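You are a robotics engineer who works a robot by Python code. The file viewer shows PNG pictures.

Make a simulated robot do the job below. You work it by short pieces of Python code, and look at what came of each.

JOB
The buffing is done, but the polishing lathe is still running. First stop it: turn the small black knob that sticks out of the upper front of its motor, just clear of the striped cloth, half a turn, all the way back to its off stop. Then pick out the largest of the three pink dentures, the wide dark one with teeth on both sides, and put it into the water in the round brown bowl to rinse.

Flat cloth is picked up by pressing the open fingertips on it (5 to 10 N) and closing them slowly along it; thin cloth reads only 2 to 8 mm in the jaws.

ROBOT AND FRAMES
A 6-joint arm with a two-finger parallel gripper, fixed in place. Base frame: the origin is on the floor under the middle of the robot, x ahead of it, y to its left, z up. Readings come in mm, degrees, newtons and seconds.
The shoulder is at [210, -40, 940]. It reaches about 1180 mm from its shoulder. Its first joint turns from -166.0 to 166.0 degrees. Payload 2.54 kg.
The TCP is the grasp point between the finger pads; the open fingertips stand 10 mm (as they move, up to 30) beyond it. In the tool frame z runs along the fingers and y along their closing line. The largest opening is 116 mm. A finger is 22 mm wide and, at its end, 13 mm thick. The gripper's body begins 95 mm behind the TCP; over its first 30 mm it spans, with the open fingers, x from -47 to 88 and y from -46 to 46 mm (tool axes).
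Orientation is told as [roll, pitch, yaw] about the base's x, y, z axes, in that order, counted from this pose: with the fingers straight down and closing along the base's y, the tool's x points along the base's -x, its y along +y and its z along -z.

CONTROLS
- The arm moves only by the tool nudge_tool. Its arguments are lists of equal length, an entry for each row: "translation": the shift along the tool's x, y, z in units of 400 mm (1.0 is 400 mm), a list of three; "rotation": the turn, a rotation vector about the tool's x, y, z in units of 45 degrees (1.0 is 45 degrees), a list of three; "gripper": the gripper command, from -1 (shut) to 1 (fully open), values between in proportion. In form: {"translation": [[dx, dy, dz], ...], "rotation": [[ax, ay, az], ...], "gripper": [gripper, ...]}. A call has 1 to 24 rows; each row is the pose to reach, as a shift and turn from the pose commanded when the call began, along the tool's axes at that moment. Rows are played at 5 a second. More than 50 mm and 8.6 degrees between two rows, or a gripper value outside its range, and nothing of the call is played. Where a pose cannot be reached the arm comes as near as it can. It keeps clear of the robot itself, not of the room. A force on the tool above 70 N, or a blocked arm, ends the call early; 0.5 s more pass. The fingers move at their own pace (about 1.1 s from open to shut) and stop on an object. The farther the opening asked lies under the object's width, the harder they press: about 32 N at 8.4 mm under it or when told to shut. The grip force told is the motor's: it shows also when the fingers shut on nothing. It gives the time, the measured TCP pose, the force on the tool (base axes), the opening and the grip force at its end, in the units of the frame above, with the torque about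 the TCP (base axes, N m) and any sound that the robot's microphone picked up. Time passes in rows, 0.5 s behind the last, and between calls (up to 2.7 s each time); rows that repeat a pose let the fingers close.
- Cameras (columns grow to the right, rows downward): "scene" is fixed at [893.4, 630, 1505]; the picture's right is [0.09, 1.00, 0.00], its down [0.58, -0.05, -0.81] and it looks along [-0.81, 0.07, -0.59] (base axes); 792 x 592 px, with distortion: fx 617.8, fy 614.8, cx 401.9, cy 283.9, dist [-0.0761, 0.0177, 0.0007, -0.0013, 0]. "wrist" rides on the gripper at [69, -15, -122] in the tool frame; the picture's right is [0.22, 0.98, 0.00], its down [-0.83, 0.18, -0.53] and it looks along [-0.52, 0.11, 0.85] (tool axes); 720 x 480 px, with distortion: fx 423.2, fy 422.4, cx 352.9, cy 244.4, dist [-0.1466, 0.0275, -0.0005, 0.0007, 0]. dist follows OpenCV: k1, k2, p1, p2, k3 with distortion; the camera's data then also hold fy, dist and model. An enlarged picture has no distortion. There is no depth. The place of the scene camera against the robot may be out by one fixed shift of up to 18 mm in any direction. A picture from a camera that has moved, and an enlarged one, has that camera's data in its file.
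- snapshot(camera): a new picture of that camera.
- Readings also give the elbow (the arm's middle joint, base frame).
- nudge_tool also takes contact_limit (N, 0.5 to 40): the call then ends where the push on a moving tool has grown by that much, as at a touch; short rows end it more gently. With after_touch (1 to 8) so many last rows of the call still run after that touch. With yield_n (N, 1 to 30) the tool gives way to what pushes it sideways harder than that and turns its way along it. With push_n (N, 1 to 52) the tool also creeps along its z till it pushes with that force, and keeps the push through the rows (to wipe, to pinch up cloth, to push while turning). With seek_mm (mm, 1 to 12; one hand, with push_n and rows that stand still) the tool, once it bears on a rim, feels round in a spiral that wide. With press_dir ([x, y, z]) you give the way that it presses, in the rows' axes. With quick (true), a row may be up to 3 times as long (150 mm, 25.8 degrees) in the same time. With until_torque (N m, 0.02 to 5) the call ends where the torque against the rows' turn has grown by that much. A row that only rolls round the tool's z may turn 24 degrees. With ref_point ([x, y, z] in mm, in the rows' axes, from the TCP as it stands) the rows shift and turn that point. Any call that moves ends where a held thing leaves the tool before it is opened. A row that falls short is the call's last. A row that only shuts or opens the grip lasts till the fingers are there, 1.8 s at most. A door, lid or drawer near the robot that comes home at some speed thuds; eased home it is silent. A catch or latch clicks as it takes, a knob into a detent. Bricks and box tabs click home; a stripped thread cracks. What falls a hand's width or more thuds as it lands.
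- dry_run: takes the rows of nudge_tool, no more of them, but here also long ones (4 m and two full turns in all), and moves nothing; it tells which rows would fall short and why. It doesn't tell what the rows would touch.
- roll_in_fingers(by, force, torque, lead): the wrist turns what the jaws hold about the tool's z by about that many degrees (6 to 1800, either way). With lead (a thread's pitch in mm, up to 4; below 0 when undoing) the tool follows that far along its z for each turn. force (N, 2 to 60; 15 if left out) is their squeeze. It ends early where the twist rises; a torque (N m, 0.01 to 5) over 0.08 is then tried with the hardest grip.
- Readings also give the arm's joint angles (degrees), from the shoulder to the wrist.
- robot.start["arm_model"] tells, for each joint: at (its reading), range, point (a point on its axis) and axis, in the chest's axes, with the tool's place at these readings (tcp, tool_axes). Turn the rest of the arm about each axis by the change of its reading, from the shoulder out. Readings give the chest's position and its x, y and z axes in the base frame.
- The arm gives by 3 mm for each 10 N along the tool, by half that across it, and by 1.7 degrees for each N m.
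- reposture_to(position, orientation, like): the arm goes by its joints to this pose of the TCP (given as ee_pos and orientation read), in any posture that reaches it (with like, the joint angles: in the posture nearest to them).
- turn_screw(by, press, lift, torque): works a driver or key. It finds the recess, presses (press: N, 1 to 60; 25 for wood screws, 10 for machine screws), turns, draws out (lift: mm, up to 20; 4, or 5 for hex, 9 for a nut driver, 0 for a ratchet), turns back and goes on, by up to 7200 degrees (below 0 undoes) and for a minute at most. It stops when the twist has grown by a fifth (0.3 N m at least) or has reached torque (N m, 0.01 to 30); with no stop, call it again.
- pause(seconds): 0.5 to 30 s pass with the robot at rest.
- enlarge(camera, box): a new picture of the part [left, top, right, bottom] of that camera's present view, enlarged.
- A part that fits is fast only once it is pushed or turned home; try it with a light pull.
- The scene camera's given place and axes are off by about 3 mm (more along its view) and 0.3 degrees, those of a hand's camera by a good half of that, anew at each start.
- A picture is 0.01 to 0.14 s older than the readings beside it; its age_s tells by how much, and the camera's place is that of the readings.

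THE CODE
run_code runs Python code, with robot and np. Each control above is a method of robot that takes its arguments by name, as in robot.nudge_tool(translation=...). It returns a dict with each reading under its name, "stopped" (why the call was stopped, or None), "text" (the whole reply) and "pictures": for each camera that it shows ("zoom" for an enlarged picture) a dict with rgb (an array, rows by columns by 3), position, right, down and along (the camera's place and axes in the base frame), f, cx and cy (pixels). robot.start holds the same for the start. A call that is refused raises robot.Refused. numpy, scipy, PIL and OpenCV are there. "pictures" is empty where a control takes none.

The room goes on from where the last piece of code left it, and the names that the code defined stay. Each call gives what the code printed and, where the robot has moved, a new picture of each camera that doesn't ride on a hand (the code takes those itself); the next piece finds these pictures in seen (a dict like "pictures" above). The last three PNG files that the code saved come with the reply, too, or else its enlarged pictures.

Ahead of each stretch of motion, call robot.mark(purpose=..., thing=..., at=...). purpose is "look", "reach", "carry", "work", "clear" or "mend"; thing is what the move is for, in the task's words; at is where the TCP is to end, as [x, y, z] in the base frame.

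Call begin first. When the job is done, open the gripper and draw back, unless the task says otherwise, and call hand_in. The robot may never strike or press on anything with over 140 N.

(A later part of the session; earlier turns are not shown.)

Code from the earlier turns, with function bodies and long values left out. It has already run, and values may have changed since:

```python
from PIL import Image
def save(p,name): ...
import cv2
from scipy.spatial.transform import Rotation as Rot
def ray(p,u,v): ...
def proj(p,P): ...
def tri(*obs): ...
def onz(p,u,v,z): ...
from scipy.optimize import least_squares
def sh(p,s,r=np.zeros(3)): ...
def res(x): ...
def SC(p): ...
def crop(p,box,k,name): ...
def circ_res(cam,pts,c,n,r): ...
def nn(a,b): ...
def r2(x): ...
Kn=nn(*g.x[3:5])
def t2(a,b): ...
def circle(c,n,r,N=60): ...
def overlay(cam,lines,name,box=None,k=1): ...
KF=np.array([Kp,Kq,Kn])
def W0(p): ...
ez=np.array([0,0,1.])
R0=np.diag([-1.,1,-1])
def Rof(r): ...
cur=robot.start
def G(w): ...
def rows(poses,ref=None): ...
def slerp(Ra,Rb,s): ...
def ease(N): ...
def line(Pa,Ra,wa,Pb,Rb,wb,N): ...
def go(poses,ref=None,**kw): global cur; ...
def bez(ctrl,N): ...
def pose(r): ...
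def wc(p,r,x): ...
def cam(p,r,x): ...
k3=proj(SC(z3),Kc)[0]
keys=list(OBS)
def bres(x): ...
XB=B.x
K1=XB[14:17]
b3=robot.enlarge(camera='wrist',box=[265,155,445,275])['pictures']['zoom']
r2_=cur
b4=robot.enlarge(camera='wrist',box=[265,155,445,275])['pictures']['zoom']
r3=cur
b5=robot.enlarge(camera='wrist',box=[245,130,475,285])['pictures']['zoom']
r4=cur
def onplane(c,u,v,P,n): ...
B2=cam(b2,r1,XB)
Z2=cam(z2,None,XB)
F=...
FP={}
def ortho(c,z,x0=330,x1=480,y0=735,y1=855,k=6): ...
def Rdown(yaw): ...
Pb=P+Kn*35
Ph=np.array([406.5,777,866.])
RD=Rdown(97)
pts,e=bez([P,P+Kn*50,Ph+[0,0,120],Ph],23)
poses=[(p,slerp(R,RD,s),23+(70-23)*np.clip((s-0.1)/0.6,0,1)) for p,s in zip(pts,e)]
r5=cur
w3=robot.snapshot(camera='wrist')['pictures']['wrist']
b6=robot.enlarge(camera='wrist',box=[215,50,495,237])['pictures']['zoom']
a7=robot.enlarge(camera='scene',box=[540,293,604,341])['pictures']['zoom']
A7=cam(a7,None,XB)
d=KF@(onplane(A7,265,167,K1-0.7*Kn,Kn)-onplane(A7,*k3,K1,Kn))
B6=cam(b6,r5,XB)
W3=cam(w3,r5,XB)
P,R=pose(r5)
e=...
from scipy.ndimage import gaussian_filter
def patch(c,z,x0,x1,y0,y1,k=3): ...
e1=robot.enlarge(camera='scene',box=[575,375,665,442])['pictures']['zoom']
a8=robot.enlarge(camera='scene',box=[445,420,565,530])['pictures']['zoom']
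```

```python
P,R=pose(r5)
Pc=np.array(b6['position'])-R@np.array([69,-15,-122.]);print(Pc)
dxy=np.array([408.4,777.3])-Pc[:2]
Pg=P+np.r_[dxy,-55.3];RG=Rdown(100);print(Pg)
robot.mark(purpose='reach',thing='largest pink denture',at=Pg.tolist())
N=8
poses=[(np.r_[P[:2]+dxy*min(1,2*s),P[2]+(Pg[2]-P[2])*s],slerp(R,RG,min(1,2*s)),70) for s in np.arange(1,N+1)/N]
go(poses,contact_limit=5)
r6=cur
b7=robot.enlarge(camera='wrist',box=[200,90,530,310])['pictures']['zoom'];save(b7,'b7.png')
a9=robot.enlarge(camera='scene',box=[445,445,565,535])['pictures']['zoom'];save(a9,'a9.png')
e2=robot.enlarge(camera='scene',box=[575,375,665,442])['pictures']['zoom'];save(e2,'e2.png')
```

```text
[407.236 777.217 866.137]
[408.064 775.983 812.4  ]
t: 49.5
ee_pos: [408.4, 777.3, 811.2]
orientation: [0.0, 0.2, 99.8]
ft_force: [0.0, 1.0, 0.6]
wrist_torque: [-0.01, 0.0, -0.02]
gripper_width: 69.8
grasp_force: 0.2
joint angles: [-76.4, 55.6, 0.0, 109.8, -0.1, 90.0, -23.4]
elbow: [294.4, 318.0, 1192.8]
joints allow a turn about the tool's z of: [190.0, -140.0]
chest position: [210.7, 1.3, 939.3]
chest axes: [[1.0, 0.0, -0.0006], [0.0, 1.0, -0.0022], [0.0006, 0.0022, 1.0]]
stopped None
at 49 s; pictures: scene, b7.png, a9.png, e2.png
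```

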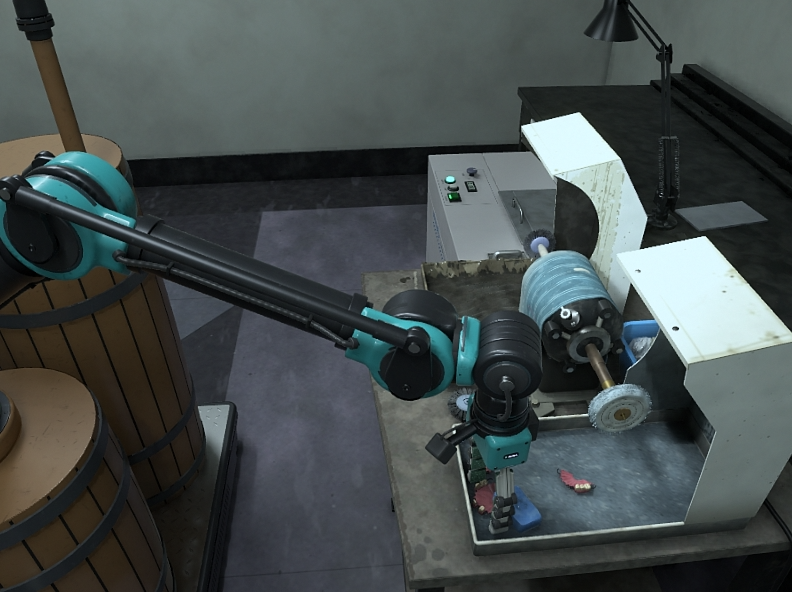

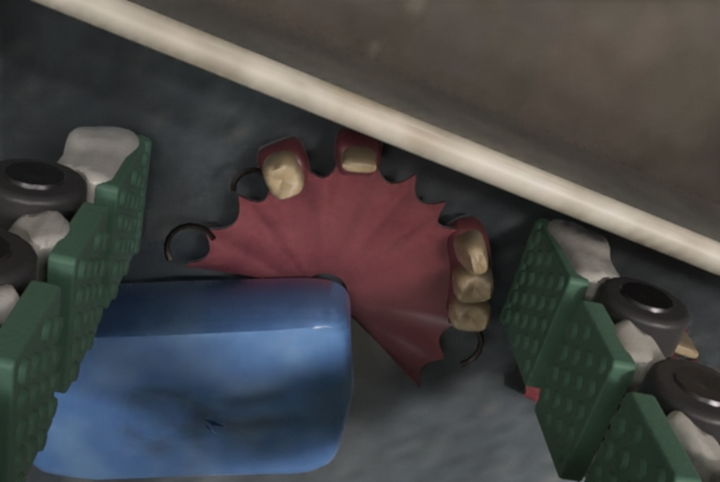

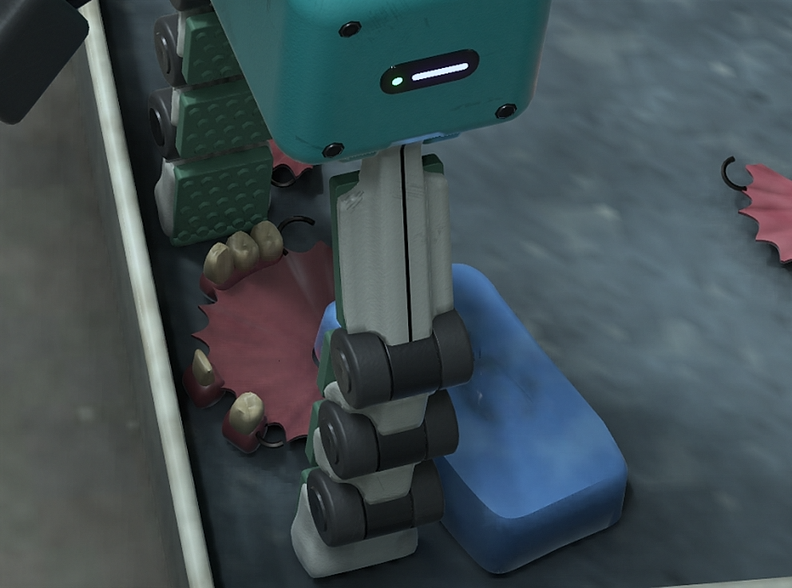

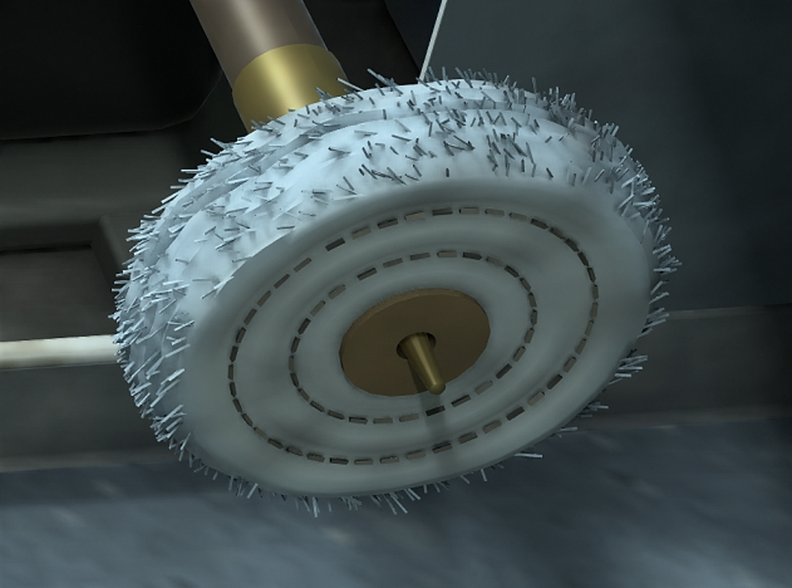

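```python
P,R=pose(cur)
go([(P,R,w) for w in (62,54,54)])
r7=cur
b8=robot.enlarge(camera='wrist',box=[200,90,530,310])['pictures']['zoom'];save(b8,'b8.png')
a10=robot.enlarge(camera='scene',box=[445,445,565,535])['pictures']['zoom'];save(a10,'a10.png')
```

```text
t: 51.5
ee_pos: [406.9, 777.0, 812.2]
orientation: [0.1, 0.1, 99.9]
ft_force: [-0.9, 0.3, 4.8]
mean force: [-0.15, -0.06, 4.56]
wrist_torque: [0.05, -0.04, 0.01]
gripper_width: 60.1
grasp_force: 18.9
joint angles: [-76.4, 55.5, 0.0, 109.6, 0.0, 90.0, -23.4]
elbow: [294.4, 318.0, 1192.8]
joints allow a turn about the tool's z of: [190.0, -140.0]
chest position: [210.6, 1.1, 939.3]
chest axes: [[1.0, 0.0, -0.0005], [0.0, 1.0, -0.002], [0.0005, 0.002, 1.0]]
stopped None
at 51 s; pictures: scene, b8.png, a10.png
```

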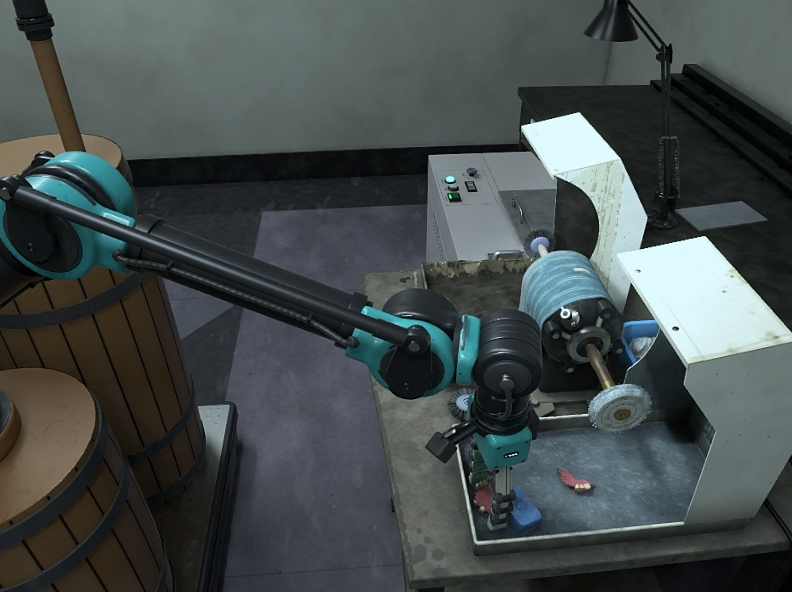

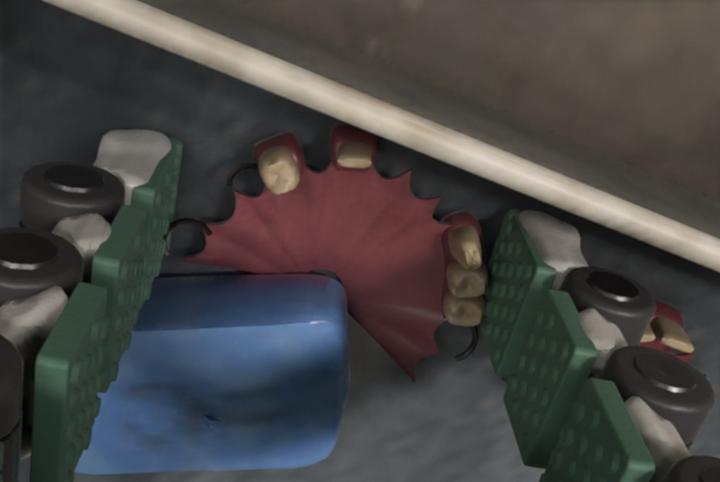

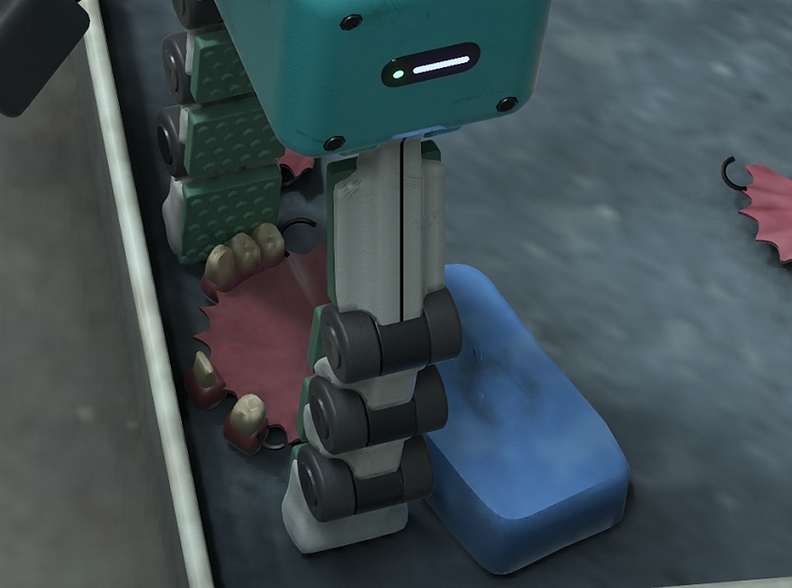

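```python
P,R=pose(cur);P=np.array([407.7,777.1,811.2])
Pw=np.array([127,772.3,884.])
robot.mark(purpose='carry',thing='largest pink denture',at=[127,772.3,817])
up=[P+[0,-0.3*min(i,3),dz] for i,dz in enumerate((3,8,16,28,44))]
S0=up[-1]
t=np.linspace(0,1,400)[:,None]
c=[S0,S0+[0,0,85],Pw+[20,0,60],Pw]
cv=(1-t)**3*c[0]+3*t*(1-t)**2*c[1]+3*t*t*(1-t)*c[2]+t**3*c[3]
s=np.r_[0,np.cumsum(np.linalg.norm(np.diff(cv,axis=0),axis=1))]
st=np.array([19,23,27,30,32,32,32,32,30,26,21,15,9,4.]);e=np.cumsum(st)/st.sum()*s[-1]
pts=np.c_[[np.interp(e,s,cv[:,i]) for i in range(3)]].T;print(pts)
go([(p,R,54) for p in up+list(pts)],ref=(P,R))
r8=cur
w4=robot.snapshot(camera='wrist')['pictures']['wrist'];save(w4,'w4.png')
a11=robot.enlarge(camera='scene',box=[385,280,525,385])['pictures']['zoom'];save(a11,'a11.png')
a12=robot.enlarge(camera='scene',box=[440,420,620,555])['pictures']['zoom'];save(a12,'a12.png')
```

```text
[[403.502 776.137 872.983]
 [389.421 775.928 890.094]
 [367.155 775.598 903.765]
 [339.809 775.195 913.655]
 [309.475 774.752 920.213]
 [278.634 774.305 923.728]
 [247.604 773.86  924.641]
 [216.607 773.422 922.974]
 [187.826 773.025 918.693]
 [163.501 772.701 912.073]
 [145.006 772.47  903.597]
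 [133.586 772.345 894.645]
 [128.51  772.305 887.572]
 [127.    772.3   884.   ]]
t: 55.6
ee_pos: [126.7, 772.7, 882.8]
orientation: [0.1, 0.1, 99.8]
ft_force: [-0.1, 0.9, -0.6]
wrist_torque: [0.01, 0.0, -0.02]
gripper_width: 60.1
grasp_force: 19.1
joint angles: [-95.9, 48.7, 0.0, 105.2, 0.0, 90.1, -3.9]
elbow: [173.7, 291.7, 1233.9]
joints allow a turn about the tool's z of: [170.0, -160.0]
chest position: [210.4, 1.3, 939.3]
chest axes: [[1.0, 0.0001, -0.0004], [-0.0001, 1.0, -0.0022], [0.0004, 0.0022, 1.0]]
stopped None
at 56 s; pictures: scene, w4.png, a11.png, a12.png
```

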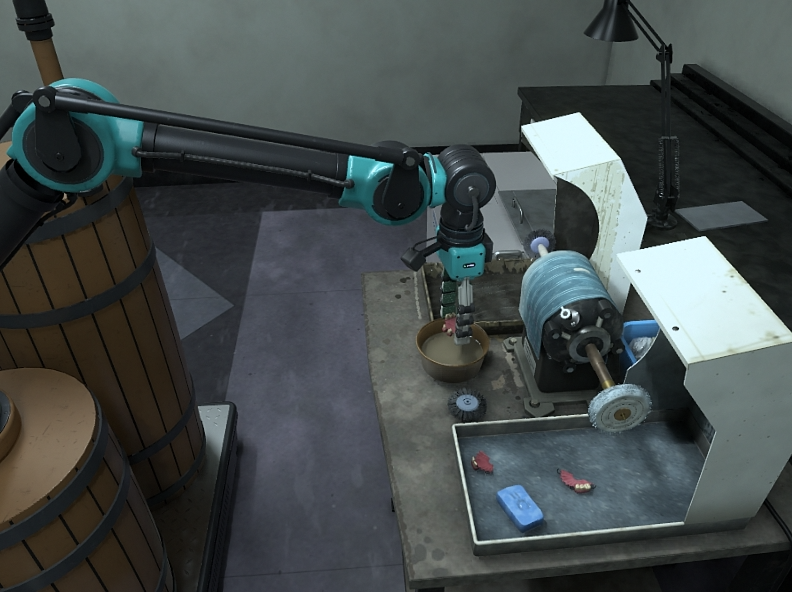

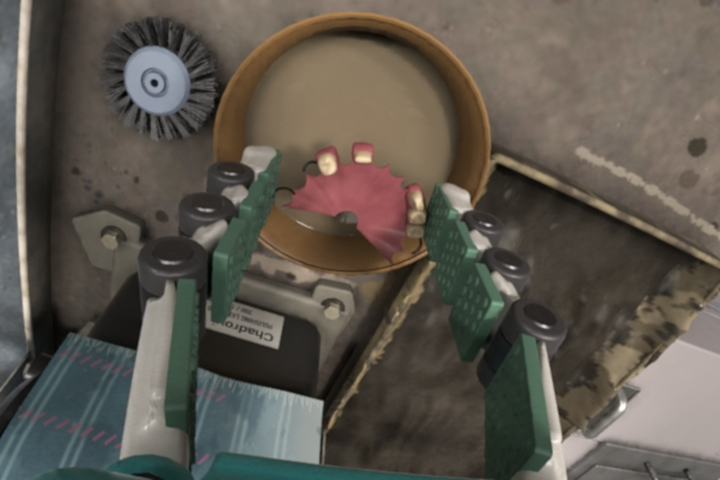

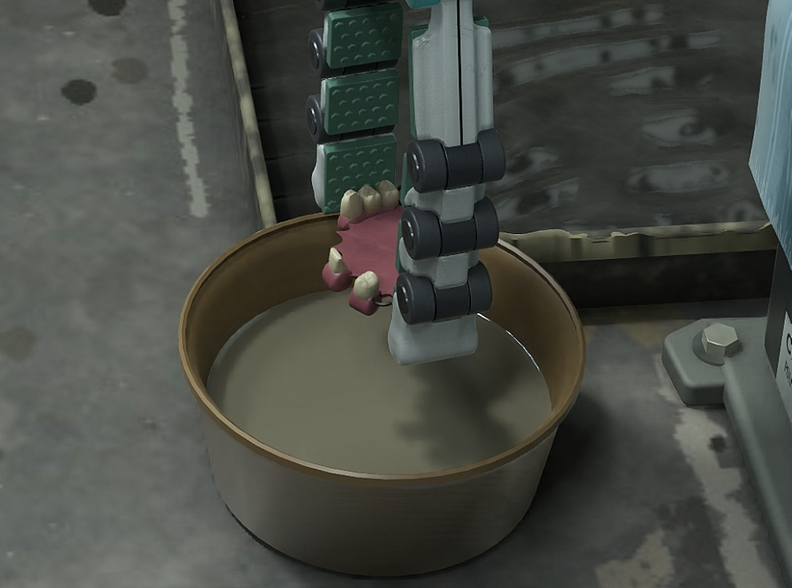

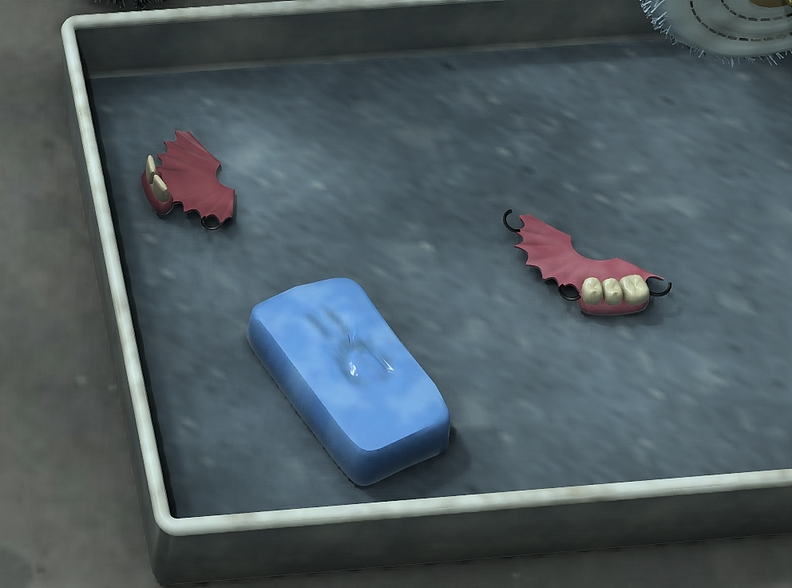

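```python
W4=cam(w4,r8,XB);A11=cam(a11,None,XB)
a=[(179,335),(197,283),(255,235),(320,214),(530,259),(572,305),(586,355),(568,405),(510,453),(440,477),(380,481),(300,465),(230,428),(190,380)]
b=[(214,140),(225,92),(258,47),(305,19),(355,12),(410,23),(460,62),(486,110),(491,160),(400,266),(350,273),(300,263)]
hb=least_squares(lambda x:circ_res(A11,a,x[:3],ez,x[3])+circ_res(W4,b,x[:3],ez,x[3]),[127,772,830,60]);print('rim',hb.x,np.abs(hb.fun).max())
P,R=pose(r8);print('cam-based tcp',np.array(w4['position'])-R@np.array([69,-15,-122.]))
bb=[(222,497),(260,542),(320,568),(385,576),(450,566),(505,535)]
h3=least_squares(lambda x:circ_res(A11,bb,np.r_[hb.x[:2],x[0]],ez,x[1]),[780,50]);print('foot',h3.x,h3.fun)
```

```text
rim [128.174 770.217 830.843  60.085] 2.7450566441911803
cam-based tcp [127.301 773.194 881.606]
foot [781.482  48.894] [-0.746  0.099 -0.327 -0.232  0.344  0.862]
at 56 s; pictures: none, as the robot has not moved
```

```python
print(hb.fun.round(1))
hb=least_squares(lambda x:circ_res(A11,a,x[:3],ez,x[3])+circ_res(W4,b,x[:3]+[x[4],x[5],0],ez,x[3]),[127,772,830,60,0,0]);print('rim',hb.x,hb.fun.round(1))
print(onz(W4,154,83,793)-XB[14:].reshape(-1,3)[keys.index('brush')], onz(W4,332,311,794.3)-XB[14:].reshape(-1,3)[keys.index('bolt')])
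overlay(W4,[circle(hb.x[:3],ez,hb.x[3]),circle(hb.x[:3]+[hb.x[4],hb.x[5],0],ez,hb.x[3])],'c1.png',(180,0,540,300),2)
```

```text
[-1.2 -0.9  0.2  1.1  1.8  1.8  1.8  0.9  0.1  0.3  0.3 -0.8 -1.3 -1.5
 -0.4  0.   0.5  1.   0.9  1.2  0.4  0.3  0.6 -1.8 -2.7 -2.7]
rim [123.429 772.469 827.122  60.755   4.439  -2.723] [-0.2 -0.2  0.1  0.4 -0.  -0.1  0.1 -0.4 -0.5  0.3  0.7  0.1 -0.1 -0.3
  0.3  0.1  0.   0.1 -0.3  0.  -0.5 -0.2  0.7  0.3 -0.3 -0.4]
[ 0.692 -2.68  -0.069] [ 2.465 -4.909 -0.037]
at 56 s; pictures: c1.png
```

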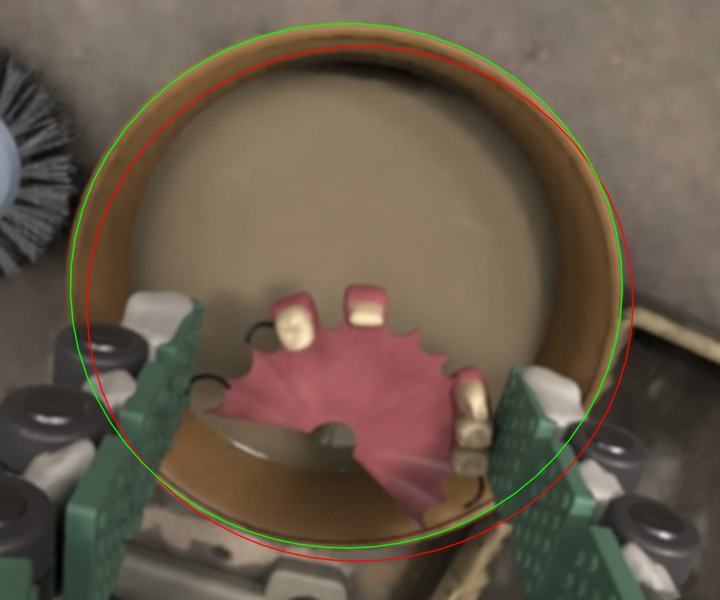

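```python
P,R=pose(cur);P=np.array([127,772.6,883.])
Pd=np.array([127.3,770.3,818.])
robot.mark(purpose='carry',thing='largest pink denture',at=Pd.tolist())
N=8
poses=[(np.r_[P[:2]+(Pd-P)[:2]*min(1,3*s),P[2]+(Pd[2]-P[2])*s],R,54) for s in np.arange(1,N+1)/N]
go(poses,ref=(P,R),contact_limit=3.5)
w5=robot.snapshot(camera='wrist')['pictures']['wrist'];save(w5,'w5.png')
a13=robot.enlarge(camera='scene',box=[385,285,525,390])['pictures']['zoom'];save(a13,'a13.png')
```

```text
t: 58.6
ee_pos: [126.8, 770.9, 817.4]
orientation: [0.1, 0.1, 99.8]
ft_force: [1.1, 0.0, -0.6]
wrist_torque: [-0.02, -0.04, 0.01]
gripper_width: 60.1
grasp_force: 18.2
joint angles: [-95.9, 51.6, 0.0, 112.6, 0.0, 90.1, -3.9]
elbow: [175.8, 308.2, 1218.1]
joints allow a turn about the tool's z of: [170.0, -160.0]
chest position: [210.4, 1.3, 939.3]
chest axes: [[1.0, 0.0, -0.0004], [0.0, 1.0, -0.0023], [0.0004, 0.0023, 1.0]]
stopped None
at 59 s; pictures: scene, w5.png, a13.png
```

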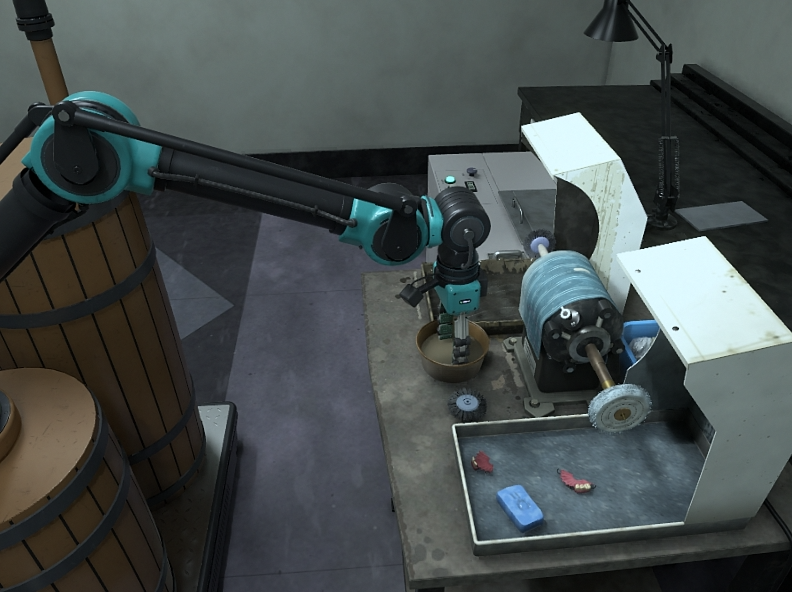

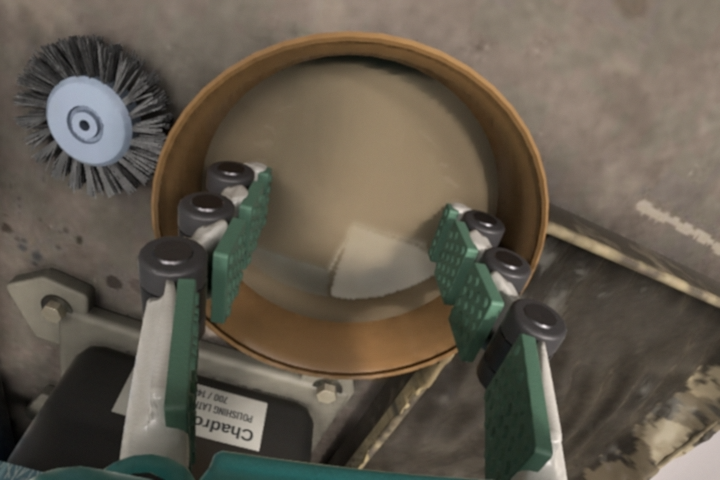

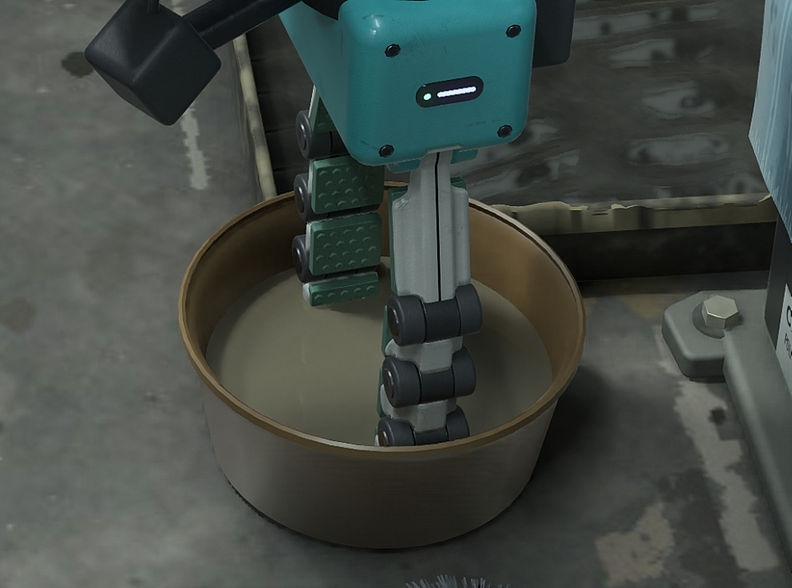

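```python
P,R=pose(cur)
Pe=P+[0,-50,170]
robot.mark(purpose='clear',thing='largest pink denture',at=Pe.tolist())
go([(P,R,66.5)])
P,R=pose(cur)
zs=[3,9,18,30,46,66,88,110,131,148,161,168,170];ys=[0,0,0,0,0,-1,-5,-13,-24,-35,-44,-49,-50]
ws=[66.5]*6+[75,88,100,110,116,116,116]
if cur['grasp_force']<3:
    go([(P+[0,y,z],R,w) for y,z,w in zip(ys,zs,ws)])
w6=robot.snapshot(camera='wrist')['pictures']['wrist'];save(w6,'w6.png')
a14=robot.enlarge(camera='scene',box=[400,300,580,435])['pictures']['zoom'];save(a14,'a14.png')
e3=robot.enlarge(camera='scene',box=[575,375,665,442])['pictures']['zoom'];save(e3,'e3.png')
```

```text
t: 59.2
ee_pos: [127.3, 770.6, 817.6]
orientation: [0.1, 0.2, 99.8]
ft_force: [0.4, 0.2, 1.0]
mean force: [0.36, 0.1, 0.32]
wrist_torque: [-0.03, 0.06, 0.0]
gripper_width: 66.8
grasp_force: 0.1
joint angles: [-95.9, 51.5, 0.0, 112.6, 0.1, 90.2, -4.0]
elbow: [175.8, 308.2, 1218.1]
joints allow a turn about the tool's z of: [170.0, -160.0]
chest position: [210.5, 1.3, 939.3]
chest axes: [[1.0, 0.0, -0.0004], [0.0, 1.0, -0.0022], [0.0004, 0.0022, 1.0]]
stopped None
t: 62.1
ee_pos: [127.8, 719.9, 988.3]
orientation: [0.1, 0.1, 99.8]
ft_force: [0.0, 0.0, -0.7]
wrist_torque: [0.01, 0.01, -0.03]
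gripper_width: 116.1
grasp_force: 0.0
joint angles: [-96.2, 37.7, 0.0, 98.3, 0.1, 90.1, -3.6]
elbow: [179.1, 228.4, 1291.9]
joints allow a turn about the tool's z of: [170.0, -160.0]
chest position: [210.4, 1.0, 939.3]
chest axes: [[1.0, 0.0, -0.0004], [0.0, 1.0, -0.0019], [0.0004, 0.0019, 1.0]]
stopped None
at 62 s; pictures: scene, w6.png, a14.png, e3.png
```

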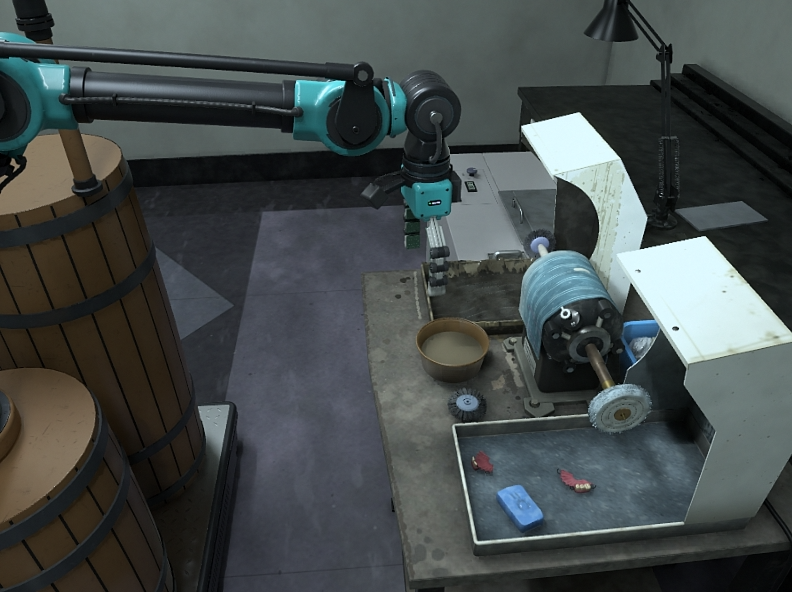

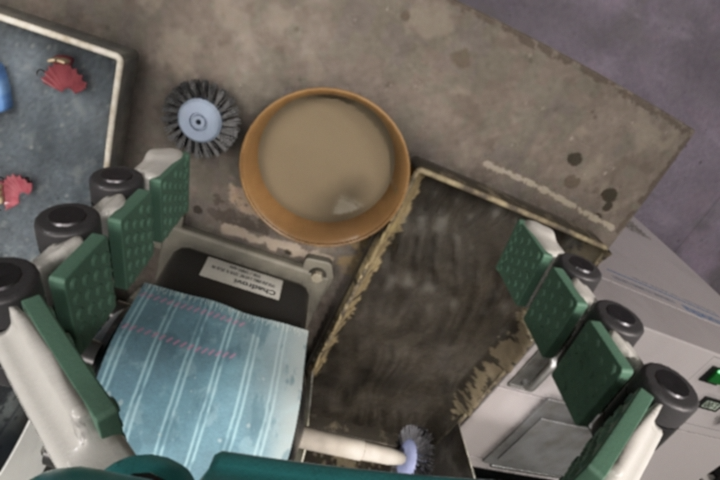

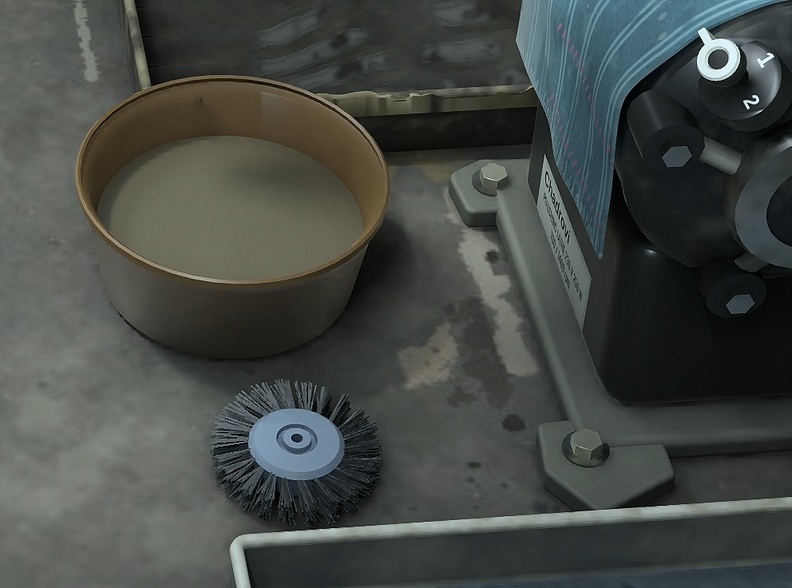

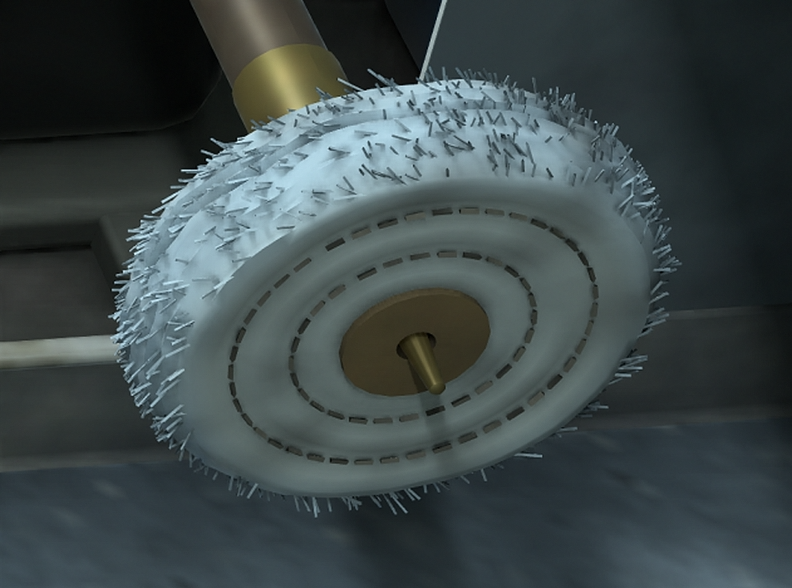

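Request:
hand_in()

```text
Handed in.
```

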